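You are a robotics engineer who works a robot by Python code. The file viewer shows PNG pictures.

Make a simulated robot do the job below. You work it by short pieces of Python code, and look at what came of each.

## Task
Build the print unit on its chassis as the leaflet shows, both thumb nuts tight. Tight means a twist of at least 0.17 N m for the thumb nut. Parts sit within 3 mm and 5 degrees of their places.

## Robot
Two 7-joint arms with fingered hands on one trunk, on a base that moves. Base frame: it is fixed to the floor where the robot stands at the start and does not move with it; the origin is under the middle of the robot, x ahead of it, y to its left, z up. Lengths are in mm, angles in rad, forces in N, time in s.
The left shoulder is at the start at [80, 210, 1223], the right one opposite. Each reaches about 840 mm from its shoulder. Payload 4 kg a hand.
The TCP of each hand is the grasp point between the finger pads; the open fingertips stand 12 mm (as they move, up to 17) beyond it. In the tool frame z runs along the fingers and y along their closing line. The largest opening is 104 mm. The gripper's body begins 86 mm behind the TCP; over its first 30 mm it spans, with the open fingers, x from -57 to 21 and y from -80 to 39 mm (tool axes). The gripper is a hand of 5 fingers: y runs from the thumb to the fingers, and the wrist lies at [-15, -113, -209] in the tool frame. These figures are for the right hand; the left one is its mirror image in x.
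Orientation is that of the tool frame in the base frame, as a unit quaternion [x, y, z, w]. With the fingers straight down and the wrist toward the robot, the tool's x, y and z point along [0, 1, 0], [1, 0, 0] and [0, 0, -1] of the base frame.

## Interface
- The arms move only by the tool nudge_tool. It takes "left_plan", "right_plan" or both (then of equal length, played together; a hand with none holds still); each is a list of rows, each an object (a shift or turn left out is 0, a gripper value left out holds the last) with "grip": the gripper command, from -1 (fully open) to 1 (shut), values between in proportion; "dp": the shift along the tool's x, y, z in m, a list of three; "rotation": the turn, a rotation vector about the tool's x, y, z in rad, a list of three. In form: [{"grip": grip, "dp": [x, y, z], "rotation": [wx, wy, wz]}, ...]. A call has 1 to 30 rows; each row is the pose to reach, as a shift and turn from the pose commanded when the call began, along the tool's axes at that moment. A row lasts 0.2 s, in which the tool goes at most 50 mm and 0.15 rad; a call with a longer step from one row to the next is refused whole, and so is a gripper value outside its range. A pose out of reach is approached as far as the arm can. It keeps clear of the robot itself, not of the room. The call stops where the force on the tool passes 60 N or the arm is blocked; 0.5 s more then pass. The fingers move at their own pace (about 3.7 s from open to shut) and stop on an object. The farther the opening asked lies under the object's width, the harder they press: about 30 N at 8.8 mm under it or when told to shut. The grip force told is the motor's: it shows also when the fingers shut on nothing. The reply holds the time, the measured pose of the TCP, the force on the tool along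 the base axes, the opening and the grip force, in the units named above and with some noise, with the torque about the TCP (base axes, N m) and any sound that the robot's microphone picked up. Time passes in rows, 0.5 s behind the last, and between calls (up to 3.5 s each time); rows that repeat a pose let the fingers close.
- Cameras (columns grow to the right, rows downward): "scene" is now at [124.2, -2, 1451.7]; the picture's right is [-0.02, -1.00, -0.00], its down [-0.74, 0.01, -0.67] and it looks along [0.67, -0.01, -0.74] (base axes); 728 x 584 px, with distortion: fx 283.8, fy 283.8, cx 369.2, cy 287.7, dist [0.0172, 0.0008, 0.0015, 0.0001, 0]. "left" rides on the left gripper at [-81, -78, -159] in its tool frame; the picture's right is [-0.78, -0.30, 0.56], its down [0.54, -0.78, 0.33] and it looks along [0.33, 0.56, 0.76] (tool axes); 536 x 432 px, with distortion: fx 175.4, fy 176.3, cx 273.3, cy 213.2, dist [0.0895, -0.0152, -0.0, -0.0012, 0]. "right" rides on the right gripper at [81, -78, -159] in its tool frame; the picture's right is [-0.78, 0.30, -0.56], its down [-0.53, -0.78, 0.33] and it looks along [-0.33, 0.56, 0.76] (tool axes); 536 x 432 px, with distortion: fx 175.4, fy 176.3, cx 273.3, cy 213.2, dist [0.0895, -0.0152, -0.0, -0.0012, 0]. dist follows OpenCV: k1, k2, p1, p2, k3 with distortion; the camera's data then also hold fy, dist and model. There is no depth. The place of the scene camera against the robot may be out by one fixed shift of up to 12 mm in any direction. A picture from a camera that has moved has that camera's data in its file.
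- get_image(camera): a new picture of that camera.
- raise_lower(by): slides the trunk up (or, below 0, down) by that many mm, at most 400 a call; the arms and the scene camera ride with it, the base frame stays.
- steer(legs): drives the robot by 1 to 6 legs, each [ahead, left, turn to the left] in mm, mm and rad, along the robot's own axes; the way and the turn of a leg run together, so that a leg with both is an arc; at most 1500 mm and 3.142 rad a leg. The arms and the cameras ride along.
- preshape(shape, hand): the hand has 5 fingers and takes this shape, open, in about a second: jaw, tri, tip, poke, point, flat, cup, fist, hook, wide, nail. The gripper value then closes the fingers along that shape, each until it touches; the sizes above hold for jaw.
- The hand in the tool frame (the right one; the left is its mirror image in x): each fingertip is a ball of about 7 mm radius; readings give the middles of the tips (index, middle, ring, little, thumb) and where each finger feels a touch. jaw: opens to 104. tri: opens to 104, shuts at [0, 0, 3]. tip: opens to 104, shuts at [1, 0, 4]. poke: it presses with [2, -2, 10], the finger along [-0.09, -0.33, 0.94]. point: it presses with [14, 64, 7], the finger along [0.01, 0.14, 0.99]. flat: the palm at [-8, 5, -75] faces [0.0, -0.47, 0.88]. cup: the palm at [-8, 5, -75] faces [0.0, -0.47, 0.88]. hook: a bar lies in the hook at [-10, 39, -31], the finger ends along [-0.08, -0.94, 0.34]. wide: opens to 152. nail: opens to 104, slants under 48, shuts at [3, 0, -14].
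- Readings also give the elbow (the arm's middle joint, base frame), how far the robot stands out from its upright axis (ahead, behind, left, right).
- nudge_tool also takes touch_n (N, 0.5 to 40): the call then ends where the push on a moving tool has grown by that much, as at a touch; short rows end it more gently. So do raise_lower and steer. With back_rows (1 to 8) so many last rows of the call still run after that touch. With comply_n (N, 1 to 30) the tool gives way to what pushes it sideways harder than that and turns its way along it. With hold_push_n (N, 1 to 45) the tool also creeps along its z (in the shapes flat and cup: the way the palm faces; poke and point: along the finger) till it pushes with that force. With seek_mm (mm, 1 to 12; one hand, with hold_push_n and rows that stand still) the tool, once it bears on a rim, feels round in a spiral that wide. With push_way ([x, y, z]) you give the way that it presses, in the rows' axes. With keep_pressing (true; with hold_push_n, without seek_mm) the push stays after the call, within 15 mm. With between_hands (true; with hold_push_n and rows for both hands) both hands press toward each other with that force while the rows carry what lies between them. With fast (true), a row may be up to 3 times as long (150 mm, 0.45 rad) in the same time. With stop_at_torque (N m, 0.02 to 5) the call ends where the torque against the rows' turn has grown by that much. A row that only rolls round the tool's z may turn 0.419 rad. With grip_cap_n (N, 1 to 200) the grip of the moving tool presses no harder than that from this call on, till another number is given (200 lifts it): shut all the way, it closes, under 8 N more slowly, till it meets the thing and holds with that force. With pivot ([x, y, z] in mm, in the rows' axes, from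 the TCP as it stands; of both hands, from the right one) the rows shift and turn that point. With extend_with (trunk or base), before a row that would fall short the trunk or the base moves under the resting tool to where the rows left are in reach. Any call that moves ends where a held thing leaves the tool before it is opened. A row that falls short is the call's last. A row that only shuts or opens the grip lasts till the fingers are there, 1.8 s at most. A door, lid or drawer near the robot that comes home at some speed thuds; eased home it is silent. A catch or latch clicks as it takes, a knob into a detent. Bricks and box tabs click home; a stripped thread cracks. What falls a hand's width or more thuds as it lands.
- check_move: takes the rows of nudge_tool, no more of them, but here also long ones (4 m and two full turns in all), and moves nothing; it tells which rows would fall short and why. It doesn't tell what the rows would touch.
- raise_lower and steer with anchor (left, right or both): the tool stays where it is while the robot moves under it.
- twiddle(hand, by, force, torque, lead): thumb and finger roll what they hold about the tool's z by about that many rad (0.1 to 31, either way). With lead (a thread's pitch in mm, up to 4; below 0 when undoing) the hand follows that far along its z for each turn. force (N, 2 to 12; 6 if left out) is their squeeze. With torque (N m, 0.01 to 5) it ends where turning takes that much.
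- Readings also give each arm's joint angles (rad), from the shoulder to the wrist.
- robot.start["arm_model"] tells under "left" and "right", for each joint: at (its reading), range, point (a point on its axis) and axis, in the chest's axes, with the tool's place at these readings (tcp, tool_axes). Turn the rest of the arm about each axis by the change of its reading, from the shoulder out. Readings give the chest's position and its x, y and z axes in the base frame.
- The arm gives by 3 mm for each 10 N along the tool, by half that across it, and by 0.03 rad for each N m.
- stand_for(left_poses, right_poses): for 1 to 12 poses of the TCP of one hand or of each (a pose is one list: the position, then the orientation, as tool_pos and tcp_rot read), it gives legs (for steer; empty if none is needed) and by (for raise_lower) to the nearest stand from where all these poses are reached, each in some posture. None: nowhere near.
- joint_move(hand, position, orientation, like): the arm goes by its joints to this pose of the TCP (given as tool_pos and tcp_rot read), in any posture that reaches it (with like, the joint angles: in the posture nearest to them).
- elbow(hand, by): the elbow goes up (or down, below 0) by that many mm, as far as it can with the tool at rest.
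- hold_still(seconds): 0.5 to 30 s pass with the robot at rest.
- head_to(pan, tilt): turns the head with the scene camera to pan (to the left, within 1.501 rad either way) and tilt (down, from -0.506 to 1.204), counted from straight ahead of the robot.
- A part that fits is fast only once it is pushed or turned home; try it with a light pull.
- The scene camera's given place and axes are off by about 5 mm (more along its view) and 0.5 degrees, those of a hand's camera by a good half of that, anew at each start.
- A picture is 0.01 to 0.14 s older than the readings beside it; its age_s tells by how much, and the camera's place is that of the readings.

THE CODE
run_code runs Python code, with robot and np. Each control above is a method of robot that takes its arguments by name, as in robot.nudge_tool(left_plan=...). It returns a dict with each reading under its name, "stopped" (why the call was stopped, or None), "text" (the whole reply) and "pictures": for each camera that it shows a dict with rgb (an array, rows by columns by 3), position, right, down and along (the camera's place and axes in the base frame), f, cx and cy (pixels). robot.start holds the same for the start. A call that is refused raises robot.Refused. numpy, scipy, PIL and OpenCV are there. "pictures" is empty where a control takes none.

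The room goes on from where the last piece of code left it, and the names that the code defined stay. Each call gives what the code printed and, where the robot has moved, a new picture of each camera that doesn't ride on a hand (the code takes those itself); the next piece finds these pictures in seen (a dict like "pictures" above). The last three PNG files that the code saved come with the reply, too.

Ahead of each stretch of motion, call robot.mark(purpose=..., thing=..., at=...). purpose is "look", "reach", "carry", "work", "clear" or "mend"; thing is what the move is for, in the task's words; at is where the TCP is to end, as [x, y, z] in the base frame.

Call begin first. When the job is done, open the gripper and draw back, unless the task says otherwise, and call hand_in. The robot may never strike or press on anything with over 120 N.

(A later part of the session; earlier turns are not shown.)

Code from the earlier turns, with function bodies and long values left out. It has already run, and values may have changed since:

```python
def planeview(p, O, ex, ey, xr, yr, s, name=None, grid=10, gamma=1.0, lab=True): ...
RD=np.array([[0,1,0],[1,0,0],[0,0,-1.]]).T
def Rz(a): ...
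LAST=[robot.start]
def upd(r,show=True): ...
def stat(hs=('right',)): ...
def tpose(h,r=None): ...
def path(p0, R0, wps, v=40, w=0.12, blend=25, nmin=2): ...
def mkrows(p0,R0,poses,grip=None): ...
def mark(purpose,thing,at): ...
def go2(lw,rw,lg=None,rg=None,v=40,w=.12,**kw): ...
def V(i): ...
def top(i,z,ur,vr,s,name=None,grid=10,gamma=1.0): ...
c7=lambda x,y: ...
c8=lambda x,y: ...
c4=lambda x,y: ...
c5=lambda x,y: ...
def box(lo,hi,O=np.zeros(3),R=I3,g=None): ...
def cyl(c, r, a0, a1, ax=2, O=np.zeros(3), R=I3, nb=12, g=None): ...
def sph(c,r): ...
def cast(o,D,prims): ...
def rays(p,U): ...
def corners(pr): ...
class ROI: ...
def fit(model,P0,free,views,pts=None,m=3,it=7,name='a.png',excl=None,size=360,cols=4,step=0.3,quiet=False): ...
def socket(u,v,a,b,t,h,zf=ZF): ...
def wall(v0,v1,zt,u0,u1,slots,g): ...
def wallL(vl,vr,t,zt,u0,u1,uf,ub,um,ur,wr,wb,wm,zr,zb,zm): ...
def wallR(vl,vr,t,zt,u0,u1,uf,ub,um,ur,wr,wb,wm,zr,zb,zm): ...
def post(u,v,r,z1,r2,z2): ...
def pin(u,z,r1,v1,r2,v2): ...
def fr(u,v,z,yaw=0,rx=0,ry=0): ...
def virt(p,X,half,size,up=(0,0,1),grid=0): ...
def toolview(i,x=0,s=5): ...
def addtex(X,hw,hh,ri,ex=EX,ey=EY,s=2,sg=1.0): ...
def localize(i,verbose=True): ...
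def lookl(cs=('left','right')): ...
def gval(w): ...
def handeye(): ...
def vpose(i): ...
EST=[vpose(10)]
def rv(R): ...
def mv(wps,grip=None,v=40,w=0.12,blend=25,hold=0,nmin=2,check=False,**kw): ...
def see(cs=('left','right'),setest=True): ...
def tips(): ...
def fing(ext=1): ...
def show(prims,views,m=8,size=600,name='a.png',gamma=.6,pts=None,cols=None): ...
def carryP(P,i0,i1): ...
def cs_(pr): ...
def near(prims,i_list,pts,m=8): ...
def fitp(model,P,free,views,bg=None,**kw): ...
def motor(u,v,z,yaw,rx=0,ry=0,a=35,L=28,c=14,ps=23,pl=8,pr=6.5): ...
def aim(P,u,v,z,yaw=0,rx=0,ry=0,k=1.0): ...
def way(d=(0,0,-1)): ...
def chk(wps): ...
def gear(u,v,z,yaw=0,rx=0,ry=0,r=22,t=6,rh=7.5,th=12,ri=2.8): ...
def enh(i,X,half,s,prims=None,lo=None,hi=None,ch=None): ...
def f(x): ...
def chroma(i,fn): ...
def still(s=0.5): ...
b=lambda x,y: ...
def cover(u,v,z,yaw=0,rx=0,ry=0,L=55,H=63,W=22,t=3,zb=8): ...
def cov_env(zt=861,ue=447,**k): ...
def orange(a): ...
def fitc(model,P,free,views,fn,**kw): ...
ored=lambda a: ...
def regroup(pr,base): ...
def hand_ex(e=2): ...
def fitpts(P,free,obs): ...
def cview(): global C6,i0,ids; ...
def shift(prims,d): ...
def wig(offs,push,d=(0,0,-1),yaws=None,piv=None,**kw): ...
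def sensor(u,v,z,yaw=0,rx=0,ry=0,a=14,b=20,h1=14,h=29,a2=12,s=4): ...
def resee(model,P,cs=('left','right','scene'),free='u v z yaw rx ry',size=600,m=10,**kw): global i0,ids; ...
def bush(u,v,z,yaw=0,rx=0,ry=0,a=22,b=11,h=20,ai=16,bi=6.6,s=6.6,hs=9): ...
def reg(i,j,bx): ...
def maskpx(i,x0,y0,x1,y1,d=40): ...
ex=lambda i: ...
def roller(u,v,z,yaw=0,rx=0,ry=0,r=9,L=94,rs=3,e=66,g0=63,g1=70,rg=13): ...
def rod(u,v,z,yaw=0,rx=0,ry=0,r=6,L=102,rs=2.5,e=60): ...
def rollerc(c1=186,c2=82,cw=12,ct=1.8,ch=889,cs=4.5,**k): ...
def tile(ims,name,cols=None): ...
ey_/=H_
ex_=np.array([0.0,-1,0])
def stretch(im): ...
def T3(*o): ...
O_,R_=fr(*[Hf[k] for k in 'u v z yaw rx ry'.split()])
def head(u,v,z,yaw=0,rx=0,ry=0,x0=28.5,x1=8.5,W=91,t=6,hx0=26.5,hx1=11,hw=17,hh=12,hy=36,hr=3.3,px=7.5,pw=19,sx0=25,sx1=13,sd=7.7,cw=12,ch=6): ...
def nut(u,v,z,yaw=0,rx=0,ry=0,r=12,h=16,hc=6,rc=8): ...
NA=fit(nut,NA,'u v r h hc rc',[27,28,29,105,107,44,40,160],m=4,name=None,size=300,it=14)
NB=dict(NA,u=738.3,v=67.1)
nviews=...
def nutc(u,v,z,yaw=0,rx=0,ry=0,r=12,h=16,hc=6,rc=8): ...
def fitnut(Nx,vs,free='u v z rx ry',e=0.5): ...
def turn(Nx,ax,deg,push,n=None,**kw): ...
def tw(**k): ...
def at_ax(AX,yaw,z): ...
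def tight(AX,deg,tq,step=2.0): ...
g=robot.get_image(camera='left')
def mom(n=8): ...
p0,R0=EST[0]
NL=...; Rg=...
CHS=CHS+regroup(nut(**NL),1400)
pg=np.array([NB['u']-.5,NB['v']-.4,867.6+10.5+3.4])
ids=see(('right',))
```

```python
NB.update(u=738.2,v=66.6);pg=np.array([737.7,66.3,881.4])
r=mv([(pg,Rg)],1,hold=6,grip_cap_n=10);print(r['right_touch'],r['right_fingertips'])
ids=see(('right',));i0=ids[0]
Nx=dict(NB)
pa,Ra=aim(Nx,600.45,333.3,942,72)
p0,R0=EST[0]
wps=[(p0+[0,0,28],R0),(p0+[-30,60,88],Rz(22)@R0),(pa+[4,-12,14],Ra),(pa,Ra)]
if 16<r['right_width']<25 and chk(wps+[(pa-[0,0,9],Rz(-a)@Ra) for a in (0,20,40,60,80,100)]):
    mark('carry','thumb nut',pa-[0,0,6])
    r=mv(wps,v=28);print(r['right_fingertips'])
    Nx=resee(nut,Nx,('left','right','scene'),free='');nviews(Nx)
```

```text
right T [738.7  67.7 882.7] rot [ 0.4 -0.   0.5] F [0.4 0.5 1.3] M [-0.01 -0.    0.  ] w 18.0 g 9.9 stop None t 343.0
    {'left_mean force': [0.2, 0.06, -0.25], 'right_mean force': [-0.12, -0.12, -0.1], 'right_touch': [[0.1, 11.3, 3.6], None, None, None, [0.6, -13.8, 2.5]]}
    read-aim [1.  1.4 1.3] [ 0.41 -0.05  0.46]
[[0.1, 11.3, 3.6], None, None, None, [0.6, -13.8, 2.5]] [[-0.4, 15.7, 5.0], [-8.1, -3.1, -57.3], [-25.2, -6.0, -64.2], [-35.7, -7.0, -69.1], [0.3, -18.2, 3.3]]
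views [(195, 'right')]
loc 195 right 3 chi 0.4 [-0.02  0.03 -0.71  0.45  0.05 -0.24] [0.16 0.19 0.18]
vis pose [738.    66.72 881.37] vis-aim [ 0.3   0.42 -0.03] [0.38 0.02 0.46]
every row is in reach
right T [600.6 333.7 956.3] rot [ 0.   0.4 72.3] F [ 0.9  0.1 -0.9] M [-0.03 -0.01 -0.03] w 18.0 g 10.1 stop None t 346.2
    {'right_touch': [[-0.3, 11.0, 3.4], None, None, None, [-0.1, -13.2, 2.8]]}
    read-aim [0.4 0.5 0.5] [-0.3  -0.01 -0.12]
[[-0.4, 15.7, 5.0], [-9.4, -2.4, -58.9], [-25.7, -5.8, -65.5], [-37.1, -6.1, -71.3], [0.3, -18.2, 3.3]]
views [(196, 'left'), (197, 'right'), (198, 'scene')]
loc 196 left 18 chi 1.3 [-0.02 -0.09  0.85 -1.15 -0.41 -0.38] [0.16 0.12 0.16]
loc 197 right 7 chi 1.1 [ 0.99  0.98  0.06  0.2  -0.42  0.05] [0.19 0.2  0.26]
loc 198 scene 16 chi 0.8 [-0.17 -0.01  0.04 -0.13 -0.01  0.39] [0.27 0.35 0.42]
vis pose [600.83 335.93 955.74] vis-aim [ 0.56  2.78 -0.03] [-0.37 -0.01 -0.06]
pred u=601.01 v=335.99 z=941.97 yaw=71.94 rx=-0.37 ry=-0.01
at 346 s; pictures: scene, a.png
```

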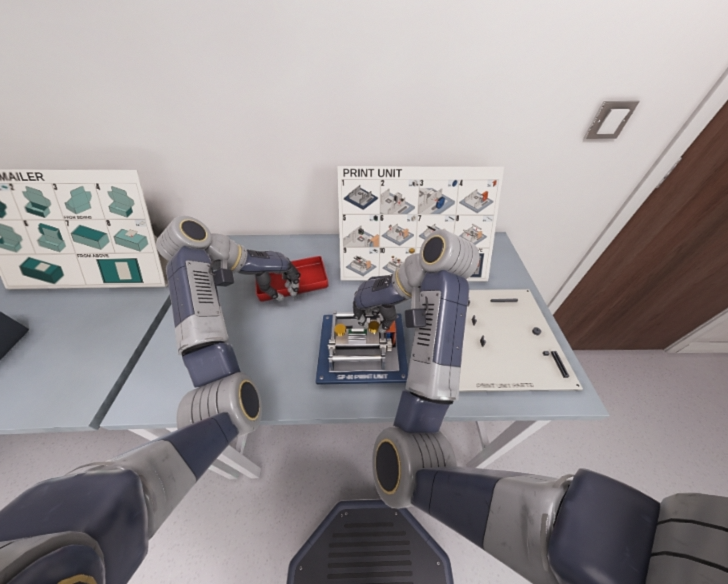

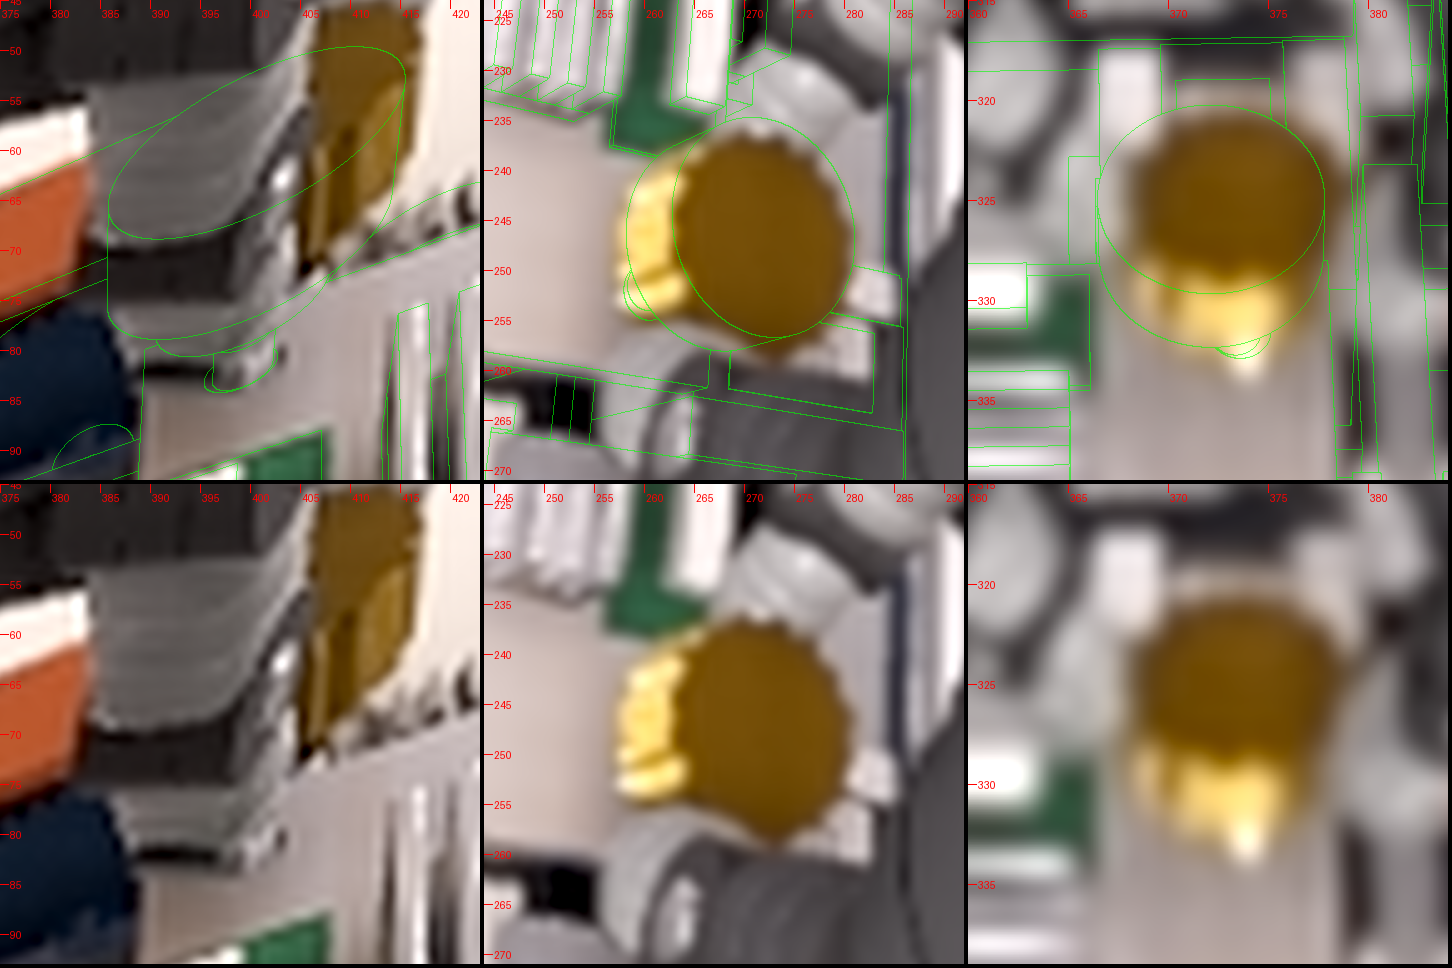

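```python
Nf=fitnut(dict(Nx,u=600.2,v=334.3,z=942.5),ids,e=1.2);nviews(Nf)
print(reg(195,197,(265,238,281,256)))
tile([enh(i,vpose(i)[0]+[0,0,-3],20,12) for i in (194,195,197)],'b.png')
```

```text
rms 16.4 u=599.73(0.10) v=333.87(0.19) z=954.34(0.19) rx=2.50(0.67) ry=0.89(0.47)
rms 16.6 u=599.74(0.11) v=333.85(0.19) z=954.24(0.21) rx=2.50(0.82) ry=1.42(0.61)
rms 16.5 u=599.74(0.10) v=333.53(0.18) z=954.07(0.21) rx=1.26(0.85) ry=1.81(0.61)
rms 16.6 u=599.73(0.11) v=333.56(0.20) z=954.48(0.22) rx=-2.13(0.99) ry=-0.75(0.45)
nut [599.53 334.04 944.     1.88   1.15]
[-0.26  0.1   0.75]
at 346 s; pictures: a.png, b.png
```

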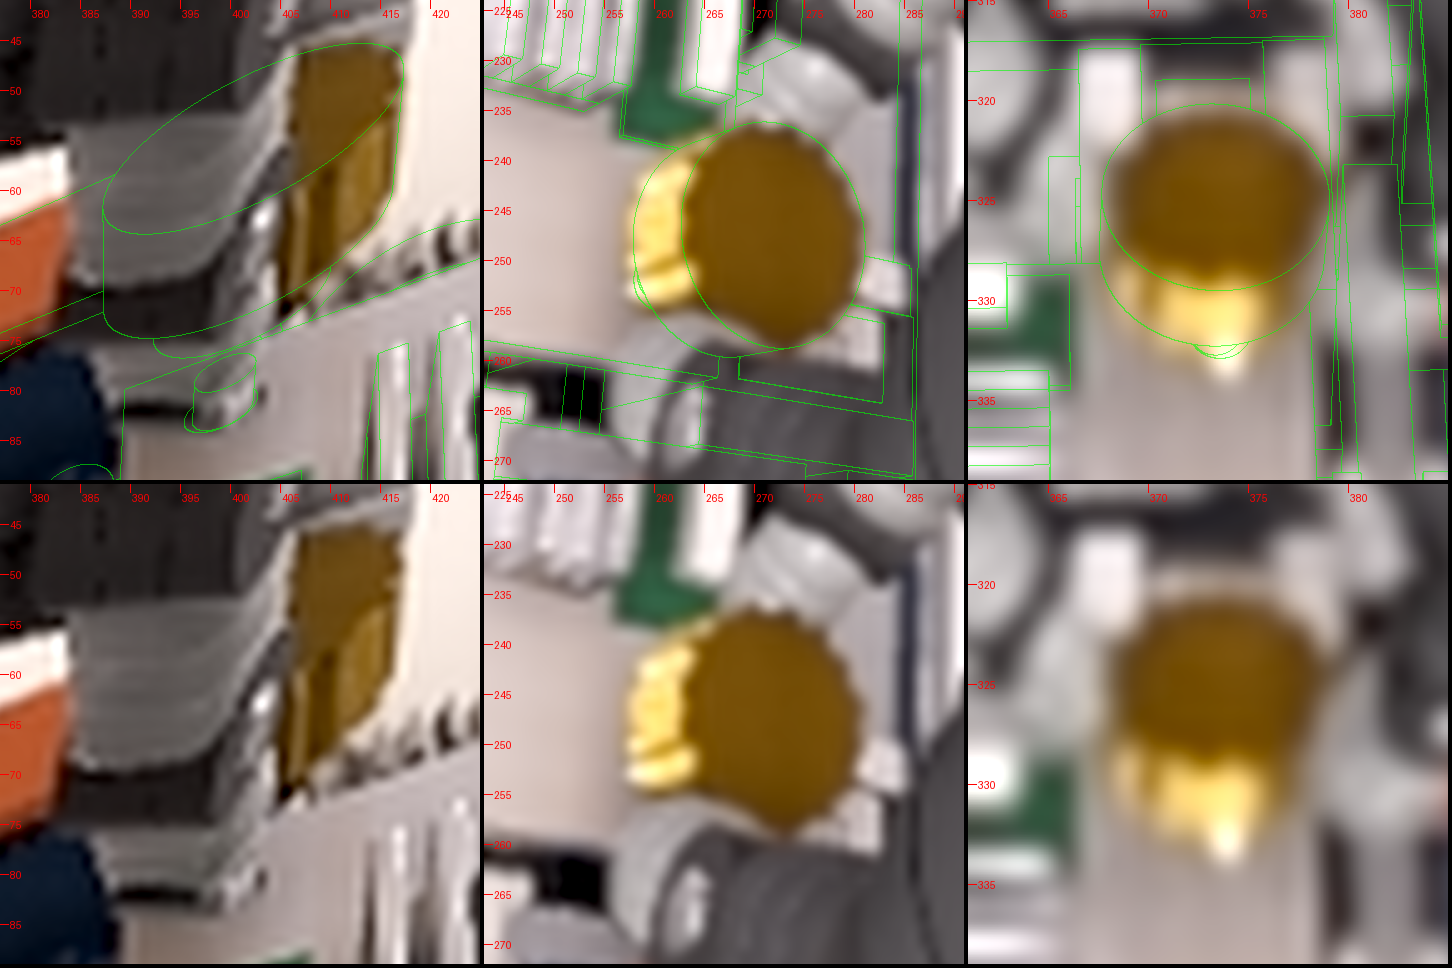

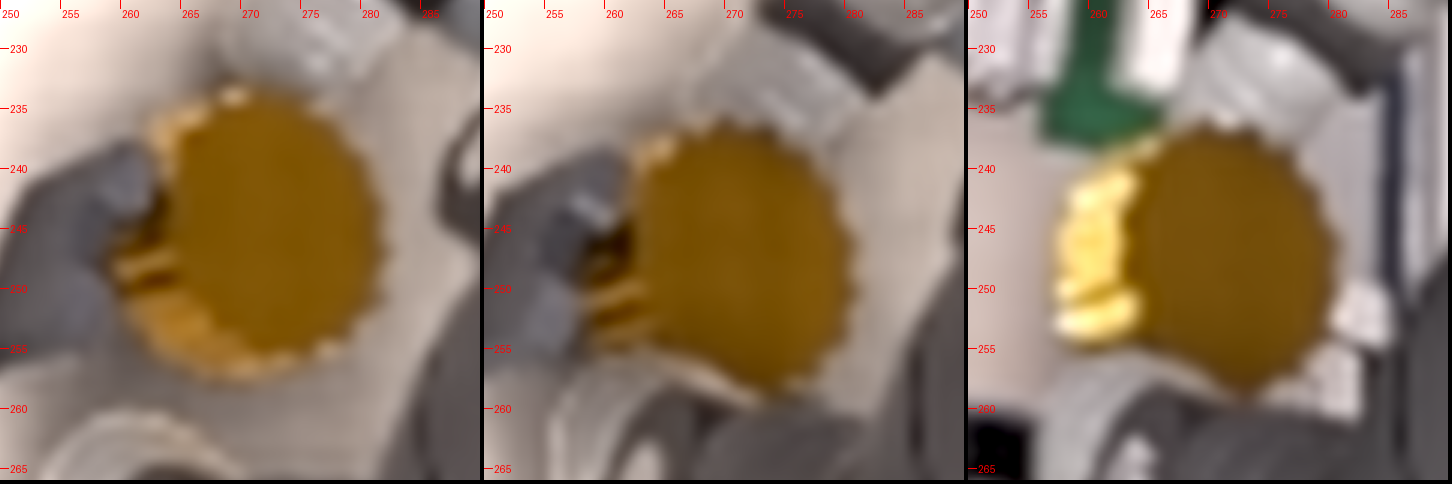

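```python
Nx=fitnut(dict(Nx,u=599.8,v=333.8,z=943.6,rx=0,ry=0),ids,'u v z',e=1.2)
AX=np.array([600.45,333.3,0])
w1=aim(Nx,AX[0],AX[1],940.5,Nx['yaw']);w2=aim(Nx,AX[0],AX[1],933,Nx['yaw'])
r=mv([w1,w2],v=1.0,blend=.5,touch_n=2.5)
Nx=resee(nut,Nx,('left','right','scene'),free='');Nf=fitnut(Nx,ids,'u v z',e=1.2);nviews(Nf)
```

```text
rms 16.6 u=599.77(0.10) v=333.85(0.19) z=954.37(0.19)
nut [599.77 333.85 944.07   0.     0.  ]
right T [601.5 332.6 950. ] rot [ 0.1  0.5 72.4] F [-1.   0.9 -0.9] M [ 0.01 -0.04  0.01] w 18.0 g 9.9 stop stopped in row 10 (right hand): the force on the tool changed by as much as was asked; the commanded pose now lies on the row's line, as far along as the tool got t 348.6
    {'right_touch': [[0.2, 10.8, 4.2], None, None, None, [0.7, -13.5, 2.5]], 'stopped in row 10 (right hand)': "the force on the tool changed by as much as was asked; the commanded pose now lies on the row's line, as far along as the tool got"}
    read-aim [ 0.  -2.8  5.3] [0.07 0.12 0.05]
views [(199, 'left'), (200, 'right'), (201, 'scene')]
loc 199 left 18 chi 1.2 [-0.12 -0.07  0.83 -1.18 -0.51 -0.32] [0.17 0.12 0.16]
loc 200 right 7 chi 1.0 [-0.83  0.68  0.5   0.37  0.03 -0.26] [0.19 0.19 0.24]
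loc 201 scene 16 chi 0.8 [-0.13 -0.08 -0.01 -0.08 -0.06  0.32] [0.27 0.35 0.42]
vis pose [602.03 335.42 948.83] vis-aim [ 0.5   2.8  -1.17] [ 0.07 -0.13 -0.09]
pred u=600.98 v=333.37 z=937.15 yaw=71.90 rx=0.14 ry=-0.02
rms 19.1 u=600.36(0.12) v=333.77(0.19) z=947.41(0.24)
nut [600.37 333.8  937.11   0.14  -0.02]
at 349 s; pictures: scene, a.png
```

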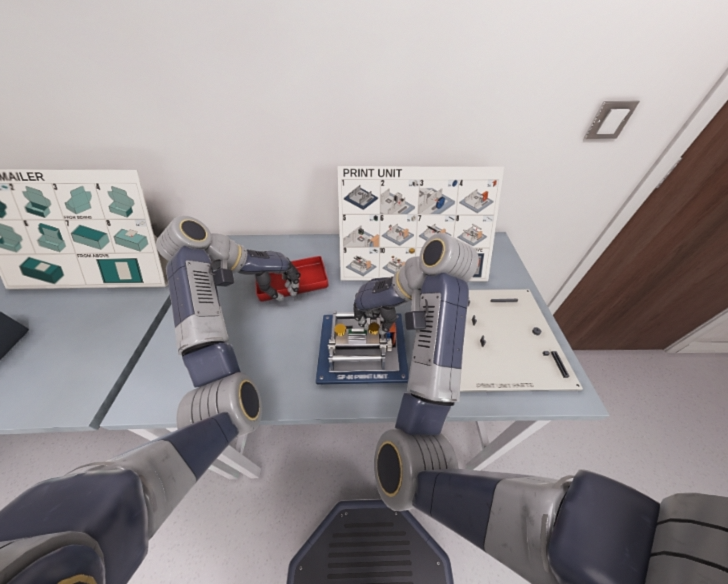

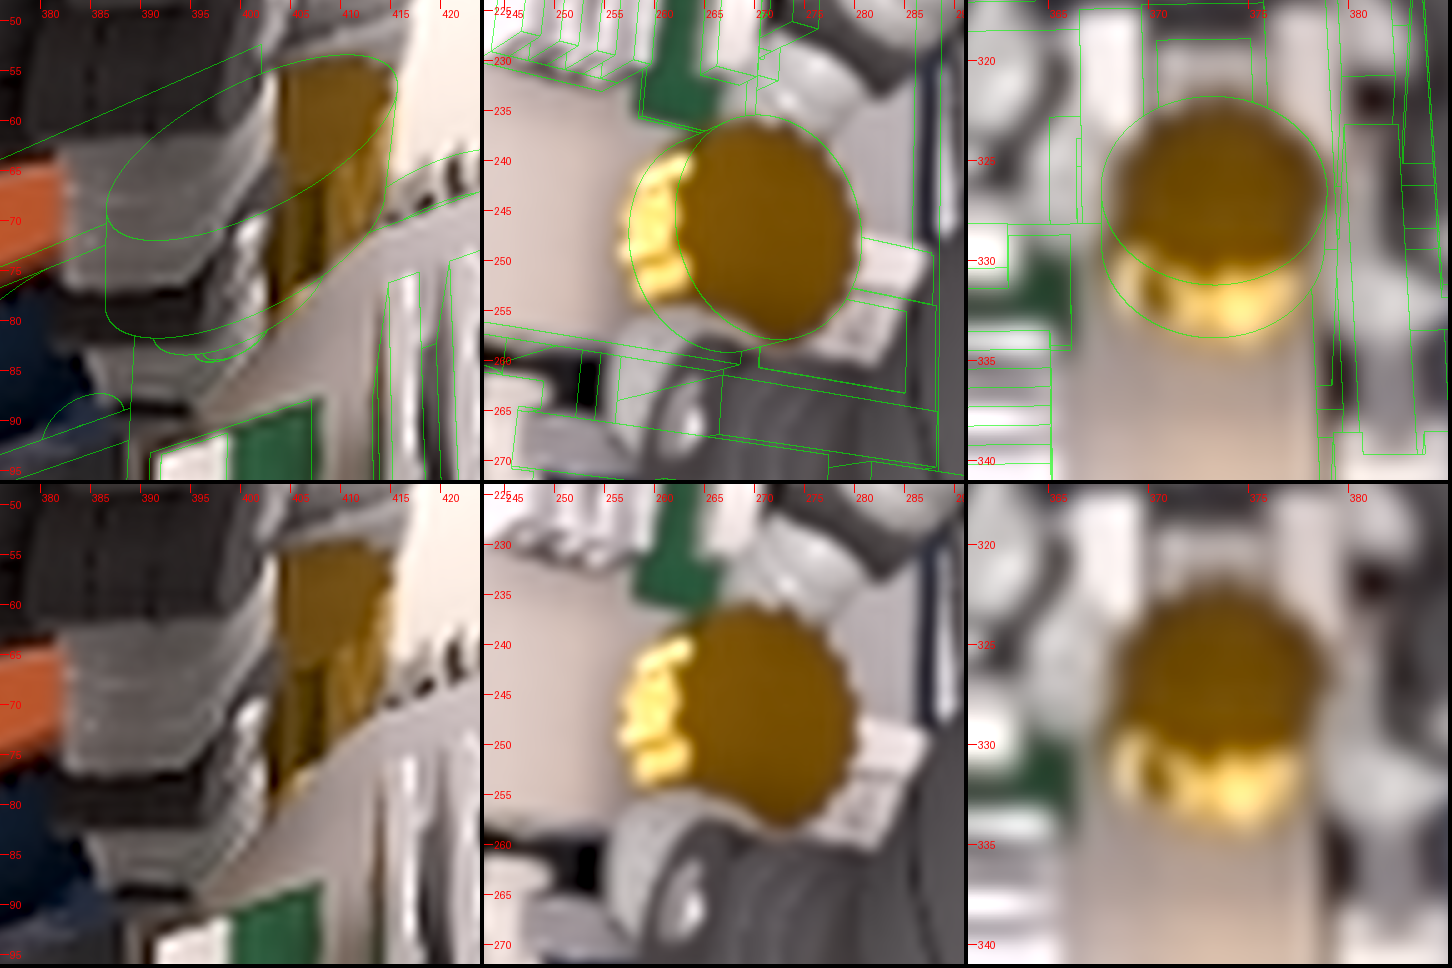

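```python
def turn(Nx,ax,deg,push,comp=(0,0,0),n=None,**kw):
    p0,R0=EST[0];c=np.array([Nx['u'],Nx['v'],0]);ax=np.array([ax[0],ax[1],0]);n=n or int(np.ceil(abs(deg)/7.5));z0=tpose('right')[0][2]
    ps=[(ax+Rz(a)@(p0-c)+np.array(comp)*a/deg,Rz(a)@R0) for a in [0,0,0]+list(np.linspace(0,deg,n+1)[1:])+[deg]]
    r=upd(robot.nudge_tool(right_plan=mkrows(p0,R0,ps),hold_push_n=push,push_way=way(),**kw),False);r.pop("right joints allow a turn about the tool's z of",None);stat()
    EST[0]=tpose('right');print('dz',round(EST[0][0][2]-z0,1));return r
Nx.update(u=600.6,v=333.55)
mark('work','thumb nut',EST[0][0]-[0,0,3])
r=turn(Nx,AX,-55,3.5,comp=(-.2,1.7,0))
Nx=resee(nut,Nx,('left','right','scene'),free='');Nf=fitnut(Nx,ids[:2],'u v z rx ry',e=1.2);nviews(Nf)
```

```text
right T [602.7 333.1 948.1] rot [ 0.4  0.3 17.2] F [-1.4  0.8  3.2] M [ 0.   -0.02  0.04] w 18.5 g 10.3 stop None t 351.4
    {'right_touch': [[0.6, 10.8, 4.2], None, None, None, [-0.2, -13.8, 3.1]]}
dz -1.9
views [(202, 'left'), (203, 'right'), (204, 'scene')]
loc 202 left 18 chi 0.8 [-0.14 -0.18  0.92 -1.21 -0.28 -0.1 ] [0.16 0.11 0.16]
loc 203 right 13 chi 1.4 [ 0.57  1.74 -0.14  1.14 -0.12  1.53] [0.11 0.09 0.19]
loc 204 scene 20 chi 1.1 [-0.09 -0.07  0.06 -0.13  0.07  0.39] [0.27 0.31 0.4 ]
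vis pose [603.08 333.61 948.09] vis-aim [ 0.41  0.49 -0.01] [0.13 0.12 0.15]
pred u=600.70 v=333.76 z=936.42 yaw=16.86 rx=0.33 ry=0.02
rms 12.7 u=600.93(0.11) v=332.56(0.15) z=946.59(0.12) rx=-1.57(0.25) ry=0.15(0.29)
rms 12.4 u=601.28(0.10) v=332.71(0.14) z=946.64(0.12) rx=-2.26(0.35) ry=0.79(0.36)
rms 12.5 u=601.31(0.11) v=332.49(0.13) z=946.46(0.11) rx=-2.46(0.29) ry=0.82(0.27)
rms 12.8 u=601.27(0.12) v=332.47(0.16) z=946.67(0.13) rx=-1.93(0.22) ry=-0.82(0.23)
nut [601.19 332.15 936.33  -2.1    0.47]
at 351 s; pictures: scene, a.png
```

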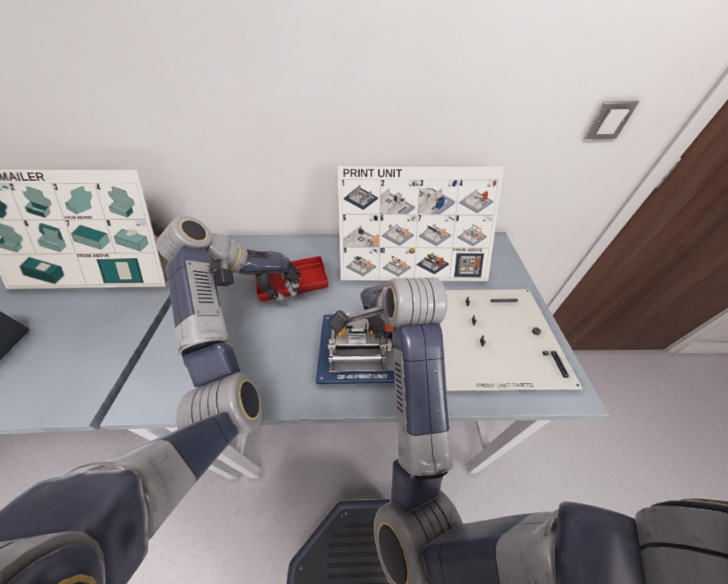

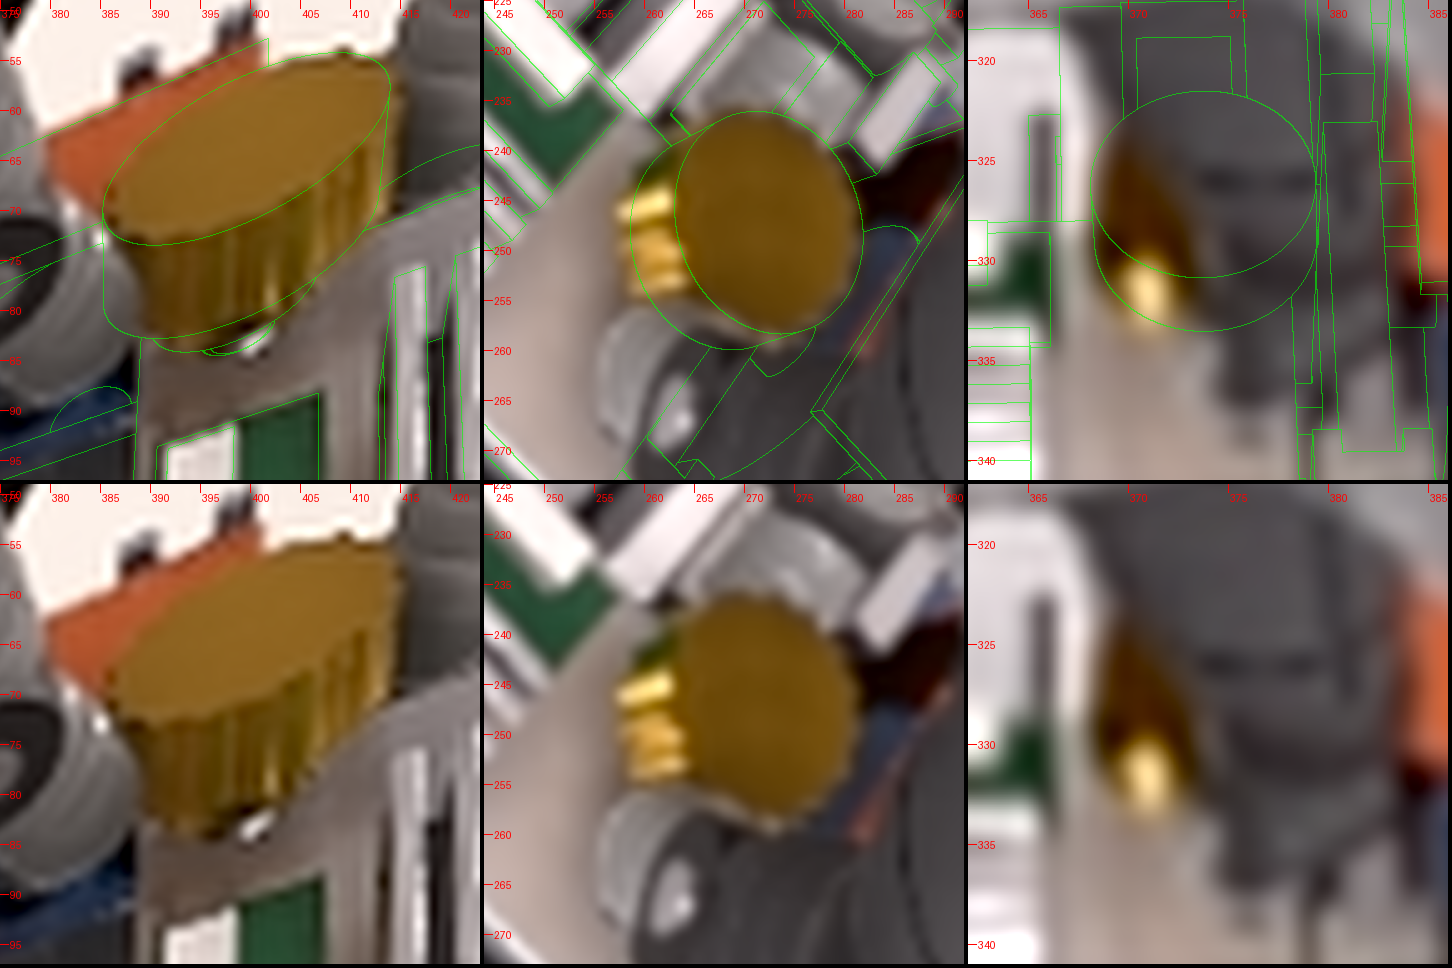

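```python
p0,R0=EST[0];ja=ids[0]
r=mv([(p0+[-.9,0,2.4],R0)],v=1,hold=3)
Nx=resee(nut,Nx,('left','right'),free='');nviews(Nx)
print(reg(ja,ids[0],(391,53,411,86)),reg(ja,ids[0],(390,86,412,100)))
```

```text
right T [601.  333.5 949.4] rot [ 0.5  0.4 17.2] F [2.8 1.2 0. ] M [-0.02 -0.03  0.02] w 18.4 g 9.8 stop None t 352.9
    {'left_mean force': [-0.08, -0.28, -0.29], 'right_mean force': [2.51, 0.6, -0.63], 'right_touch': [[-0.3, 11.1, 4.3], None, None, None, [0.1, -12.7, 3.5]]}
    read-aim [-1.2 -0.1 -1.1] [-0.07 -0.02 -0.15]
views [(205, 'left'), (206, 'right')]
loc 205 left 17 chi 0.8 [-0.24 -0.17  0.98 -1.04 -0.22  0.09] [0.16 0.11 0.15]
loc 206 right 13 chi 1.3 [ 0.73  0.9   0.66  1.41 -0.19  0.06] [0.1  0.08 0.19]
vis pose [602.37 333.52 948.49] vis-aim [ 0.19 -0.08 -2.  ] [-0.07  0.09 -0.11]
pred u=599.97 v=333.67 z=936.82 yaw=16.75 rx=0.27 ry=0.12
[ 0.54 -0.41  0.98] [ 0.45 -0.41  1.  ]
at 353 s; pictures: scene, a.png
```

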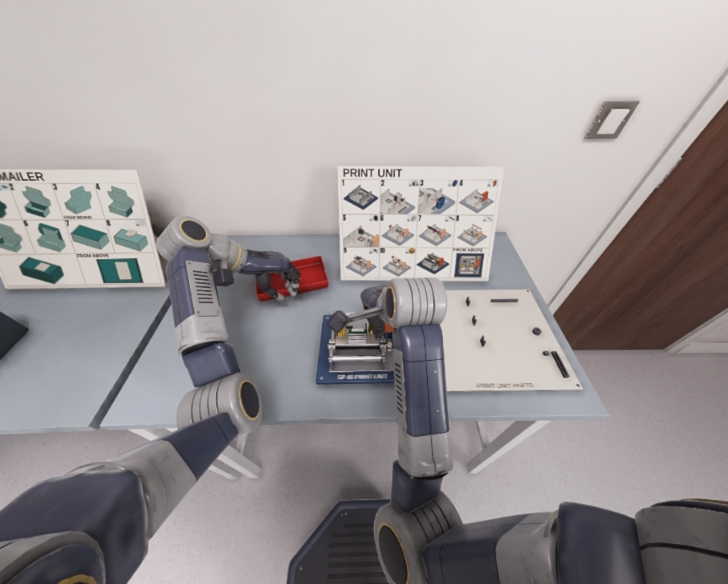

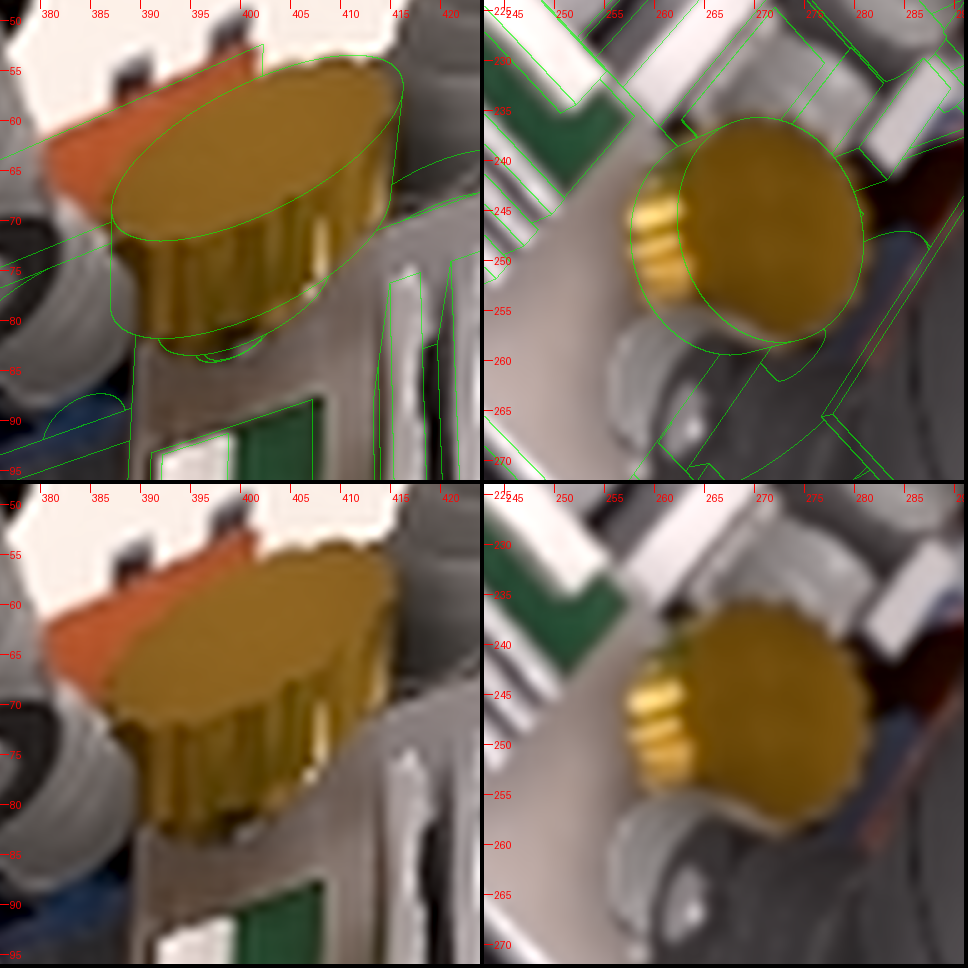

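```python
print(reg(ja,ids[0],(330,160,420,190)),reg(ja,ids[0],(384,106,416,144)),reg(ja,ids[0],(440,150,470,175)))
r=tw(by=19,force=8,torque=0.06,lead=0.55)
ids=see(('left','right'));i0=ids[1]
Nf=fitnut(dict(Nx,u=AX[0],v=AX[1],z=933,rx=0,ry=0),ids[:2],'z',e=2);nviews(Nf)
```

```text
[ 0.49 -0.19  0.99] [ 0.43 -0.33  0.97] [ 0.88 -0.28  0.99]
right T [601.7 332.8 947.9] rot [ 0.7  0.5 17.2] F [-0.5 -0.3 -0.4] M [ 0.03 -0.    0.  ] w 29.8 g 0.1 stop the twist at the wrist rose to the torque asked for t 402.5
    {'fingers rolled': 18.239, 'strokes': 25}
[[0.0, 20.9, 4.3], [-7.8, -2.6, -51.2], [-24.6, -6.0, -59.0], [-36.4, -7.0, -64.8], [-0.7, -22.5, 2.5]]
views [(207, 'left'), (208, 'right')]
loc 207 left 18 chi 1.0 [-0.05 -0.16  0.95 -1.12 -0.07 -0.02] [0.16 0.11 0.15]
loc 208 right 13 chi 1.3 [ 1.43  0.9  -0.97 -1.15  0.42 -0.07] [0.1  0.08 0.19]
vis pose [602.25 332.64 947.59] vis-aim [ 0.55 -0.21 -0.31] [-0.21  0.02 -0.01]
rms 13.2 z=943.17(0.06)
nut [600.45 333.3  932.87   0.     0.  ]
at 403 s; pictures: scene, a.png
```

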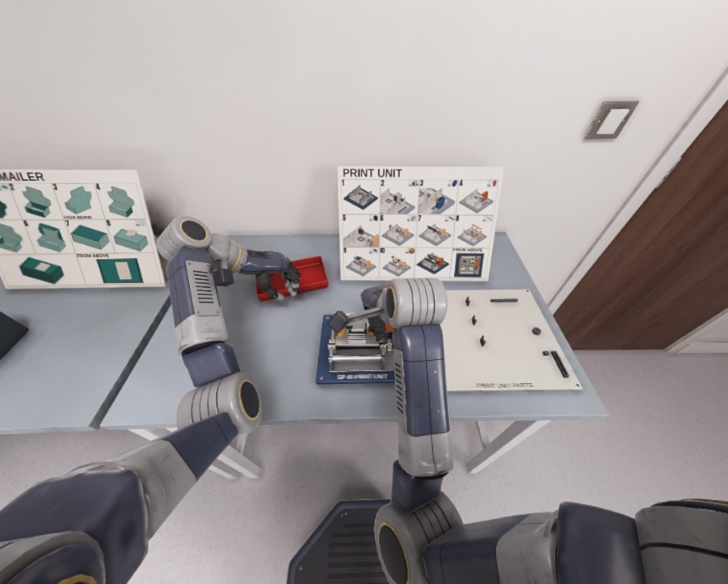

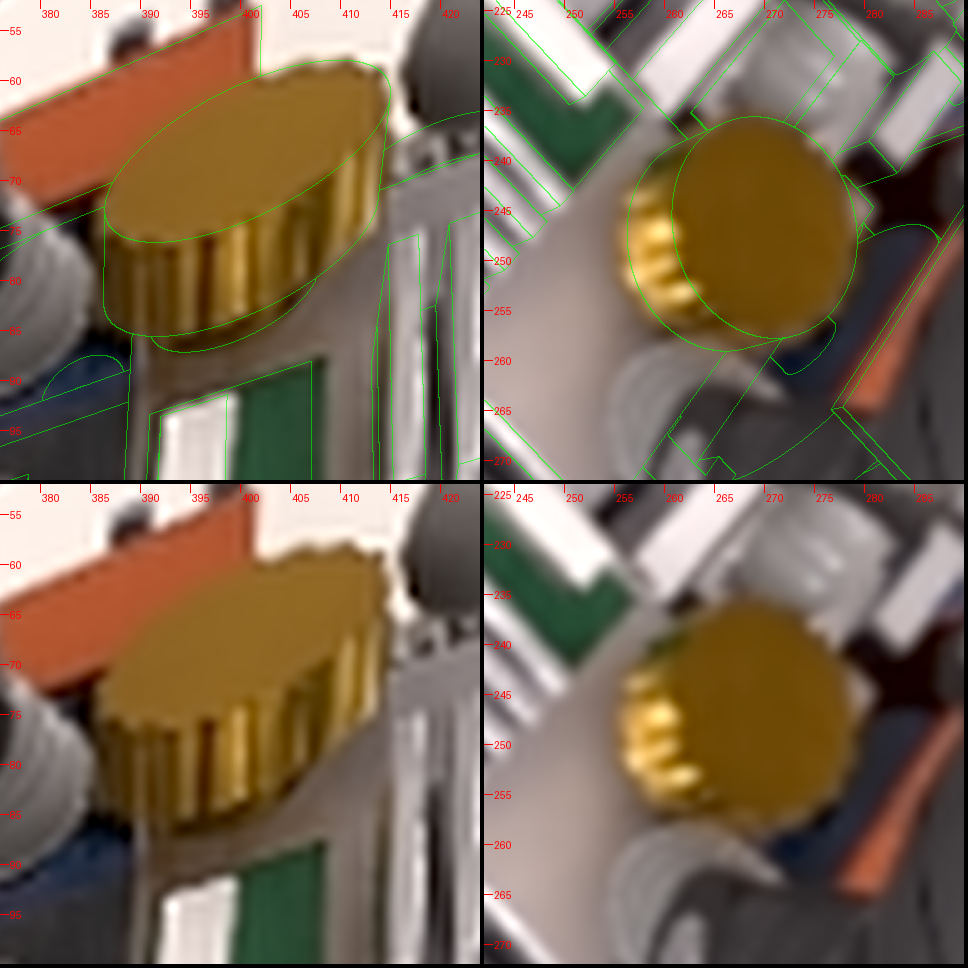

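```python
w=at_ax(AX,17,946.8);w=(w[0]+w[1]@[0.6,0.8,0],w[1])
r=mv([w],1,hold=6,grip_cap_n=28);print(r['right_fingertips'])
ids=see(('left','right'));ja=ids[0]
r=tight(AX,-40,0.22)
ids=see(('left','right'));i0=ids[1]
tile([enh(i,np.array([600.5,333.3,942]),20,12) for i in (207,ja,ids[0],ids[1])],'a.png')
```

```text
right T [600.1 332.7 948.3] rot [-0.2 -0.  17. ] F [ 2.5 -1.1  0.2] M [ 0.03 -0.07 -0.04] w 17.7 g 27.9 stop None t 404.4
    {'left_mean force': [0.04, -0.03, 0.08], 'right_mean force': [2.5, -1.02, -0.18], 'right_touch': [[1.0, 12.8, 4.1], None, None, None, [0.0, -11.3, 2.2]]}
    read-aim [-0.6 -0.9  1.5] [-0.16 -0.04  0.01]
[[0.1, 17.2, 4.8], [-7.7, -2.6, -58.0], [-25.1, -6.1, -64.9], [-37.3, -5.9, -70.7], [1.3, -14.4, 2.8]]
views [(209, 'left'), (210, 'right')]
loc 209 left 18 chi 1.0 [-0.11 -0.2   0.95 -1.09 -0.14 -0.05] [0.17 0.11 0.16]
loc 210 right 13 chi 1.3 [ 1.07  0.37 -1.24  0.52  0.47 -1.36] [0.1  0.08 0.19]
vis pose [600.85 333.45 946.74] vis-aim [ 0.17 -0.13 -0.06] [-0.12  0.05 -0.01]
right T [600.6 334.9 947.5] rot [ 0.1 -0.4 -2.5] F [-0.1  2.   0. ] M [ 0.02 -0.05  0.24] w 16.6 g 28.2 stop stopped in row 11 (right hand): the torque grew by the amount asked; the commanded pose is now the measured one t 408.0
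    {'right_touch': [[-0.2, 12.2, 4.5], None, None, None, [-2.7, -11.3, 1.8]], 'stopped in row 11 (right hand)': 'the torque grew by the amount asked; the commanded pose is now the measured one'}
[[1.0, 16.6, 4.8], [-7.7, -2.6, -58.0], [-24.6, -3.8, -65.5], [-37.3, -5.9, -70.7], [-2.8, -16.1, 2.5]]
views [(211, 'left'), (212, 'right')]
loc 211 left 18 chi 0.7 [-0.32 -0.27  1.14 -0.94 -0.07  0.21] [0.16 0.11 0.15]
loc 212 right 14 chi 1.1 [ 1.34  0.17  0.05  1.3   0.34 -0.16] [0.13 0.1  0.18]
vis pose [601.22 334.47 946.59] vis-aim [ 0.58 -0.42 -0.91] [ 0.02 -0.04 -0.07]
at 408 s; pictures: scene, a.png
```

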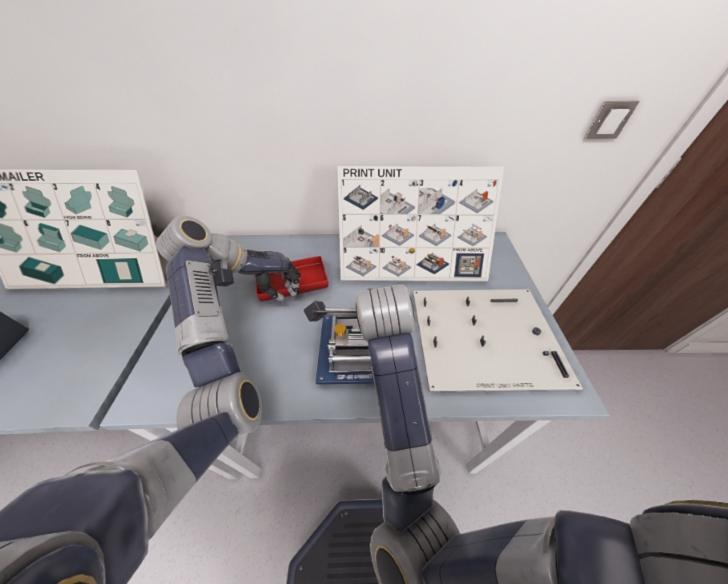

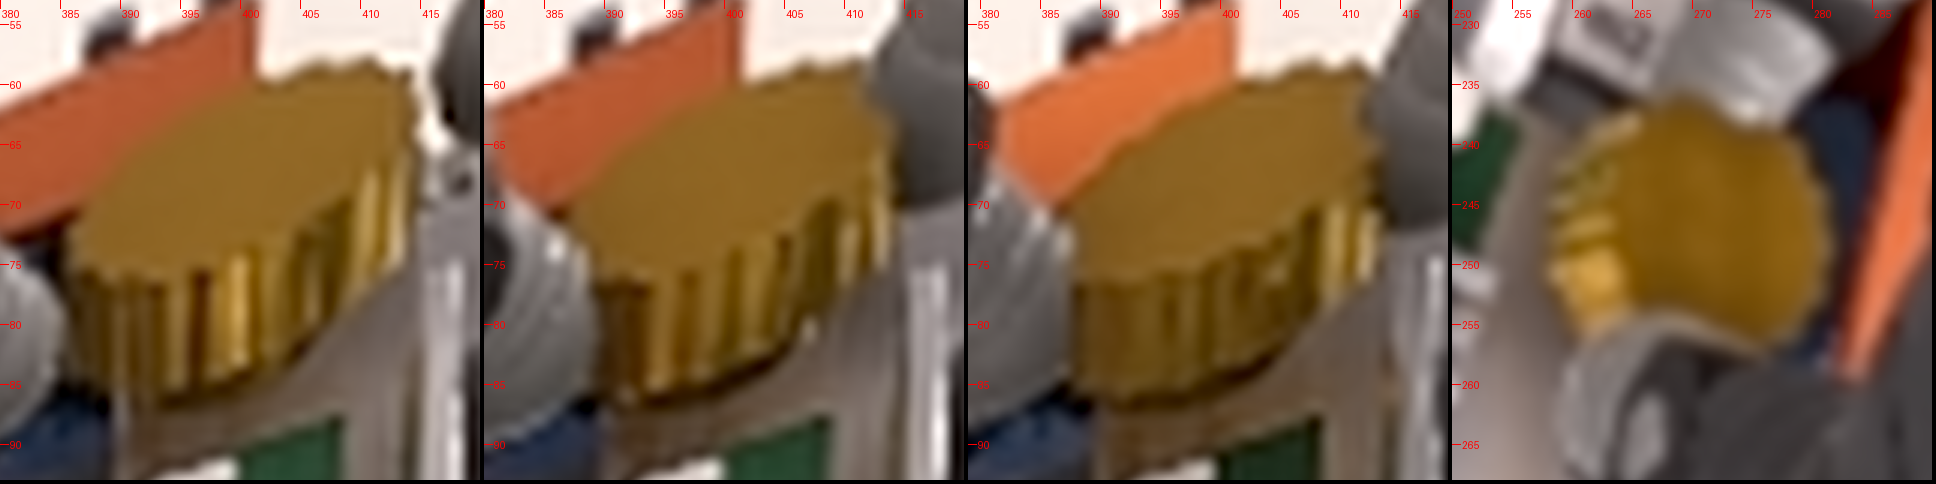

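```python
tile([enh(i,np.array([600.5,405.3,942]),20,12,lo=0,hi=220) for i in (189,191,207,211)],'a.png')
print(tpose('left'))
```

```text
(array([712.581, 542.549, 936.4  ]), array([[ 0.836,  0.546, -0.042],
       [ 0.537, -0.833, -0.134],
       [-0.108,  0.09 , -0.99 ]]))
at 408 s; pictures: a.png
```

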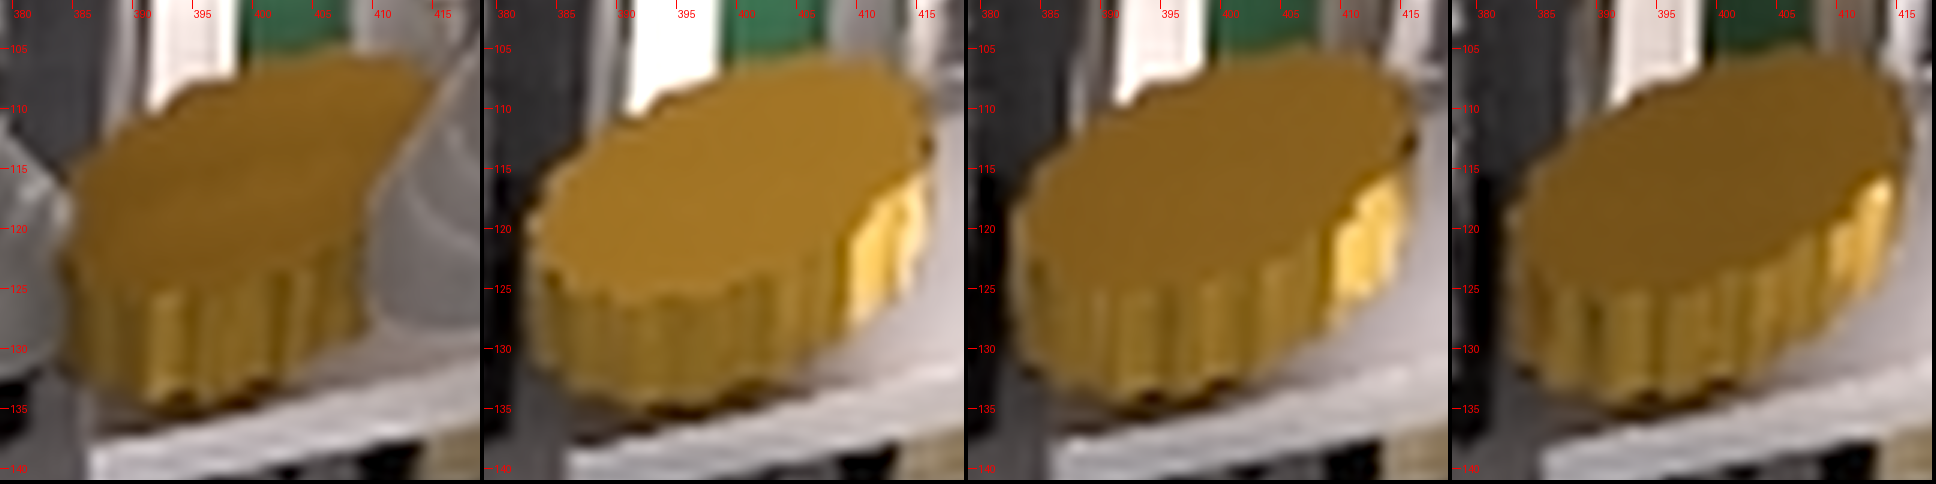

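```python
p0,R0=EST[0];pe=np.array([575,150,1010.])
mark('clear','print unit',pe)
r=mv(None,gval(33),hold=0)
if LAST[0]['right_grip_force']<1:
    pl,Rl=tpose('left');pr_,Rr=tpose('right')
    lw=[(pl+[-10,0,40],Rl),(pl+[-60,30,70],Rl)];rw=[(pr_+[0,0,50],Rr),(pe,RD)]
    n=len(path(pr_,Rr,rw,22,.12))
    r=go2(lw,rw,lg=[gval(16)]*3+[-1]*(n-3),rg=[gval(33)]*2+[-1]*(n-2),v=22)
    EST[0]=tpose('right')
    ids=see(('left','right','scene'))
    X=np.array([605,355,910.])
    tile([enh(ids[0],X,70,5,lo=0,hi=255),enh(ids[1],X,87,4,lo=0,hi=255),enh(ids[2],X,50,7,lo=0,hi=255),planeview(V(118),O_,ex_,ey_,(205,420),(200,300),3.3,None,0)],'a.png',2)
    NR=dict(NL,u=600.45,v=333.3,z=932.7)
    tile([enh(ids[0],X,70,7,CHS+nut(**NR),lo=0,hi=255),enh(ids[1],X,70,7,CHS+nut(**NR),lo=0,hi=255)],'b.png',2)
```

```text
right T [600.3 334.7 948. ] rot [ 0.1 -0.4 -2.9] F [-0.4  0.8  0.4] M [ 0.    0.   -0.04] w 32.4 g 0.0 stop None t 409.5
    {'left_mean force': [0.29, -0.05, -0.17], 'right_mean force': [0.44, 0.35, -0.22]}
    read-aim [-1.   0.3  1.4] [-0.01  0.04 -0.26]
left T [ 652.3  569.7 1006.4] rot [ -8.3  -1.6 -56.9] F [-0.8  0.7  0.4] M [-0.02 -0.02  0.01] w 95.1 g 0.1 stop None t 413.1
right T [ 575.6  148.9 1009.5] rot [0.1 0.2 0.4] F [-1.1 -0.2  0.1] M [-0.01  0.01 -0.01] w 96.9 g 0.2 stop None t 413.1
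    {"left joints allow a turn about the tool's z of": [2.094, -4.189], "right joints allow a turn about the tool's z of": [3.665, -0.349]}
views [(213, 'left'), (214, 'right'), (215, 'scene')]
loc 213 left 21 chi 0.9 [ 0.73  1.42  1.57 -0.48 -1.85  0.44] [0.21 0.13 0.19]
loc 214 right 15 chi 1.2 [ 1.18 -0.09  0.22  0.17  0.21 -1.48] [0.16 0.16 0.2 ]
loc 215 scene 22 chi 1.0 [-0.16  0.02  0.09 -0.03 -0.1   0.11] [0.27 0.34 0.4 ]
vis pose [ 576.01  149.34 1008.35] vis-aim [ 0.41  0.45 -1.15] [ 0.06 -0.02 -0.12]
at 414 s; pictures: scene, a.png, b.png
```

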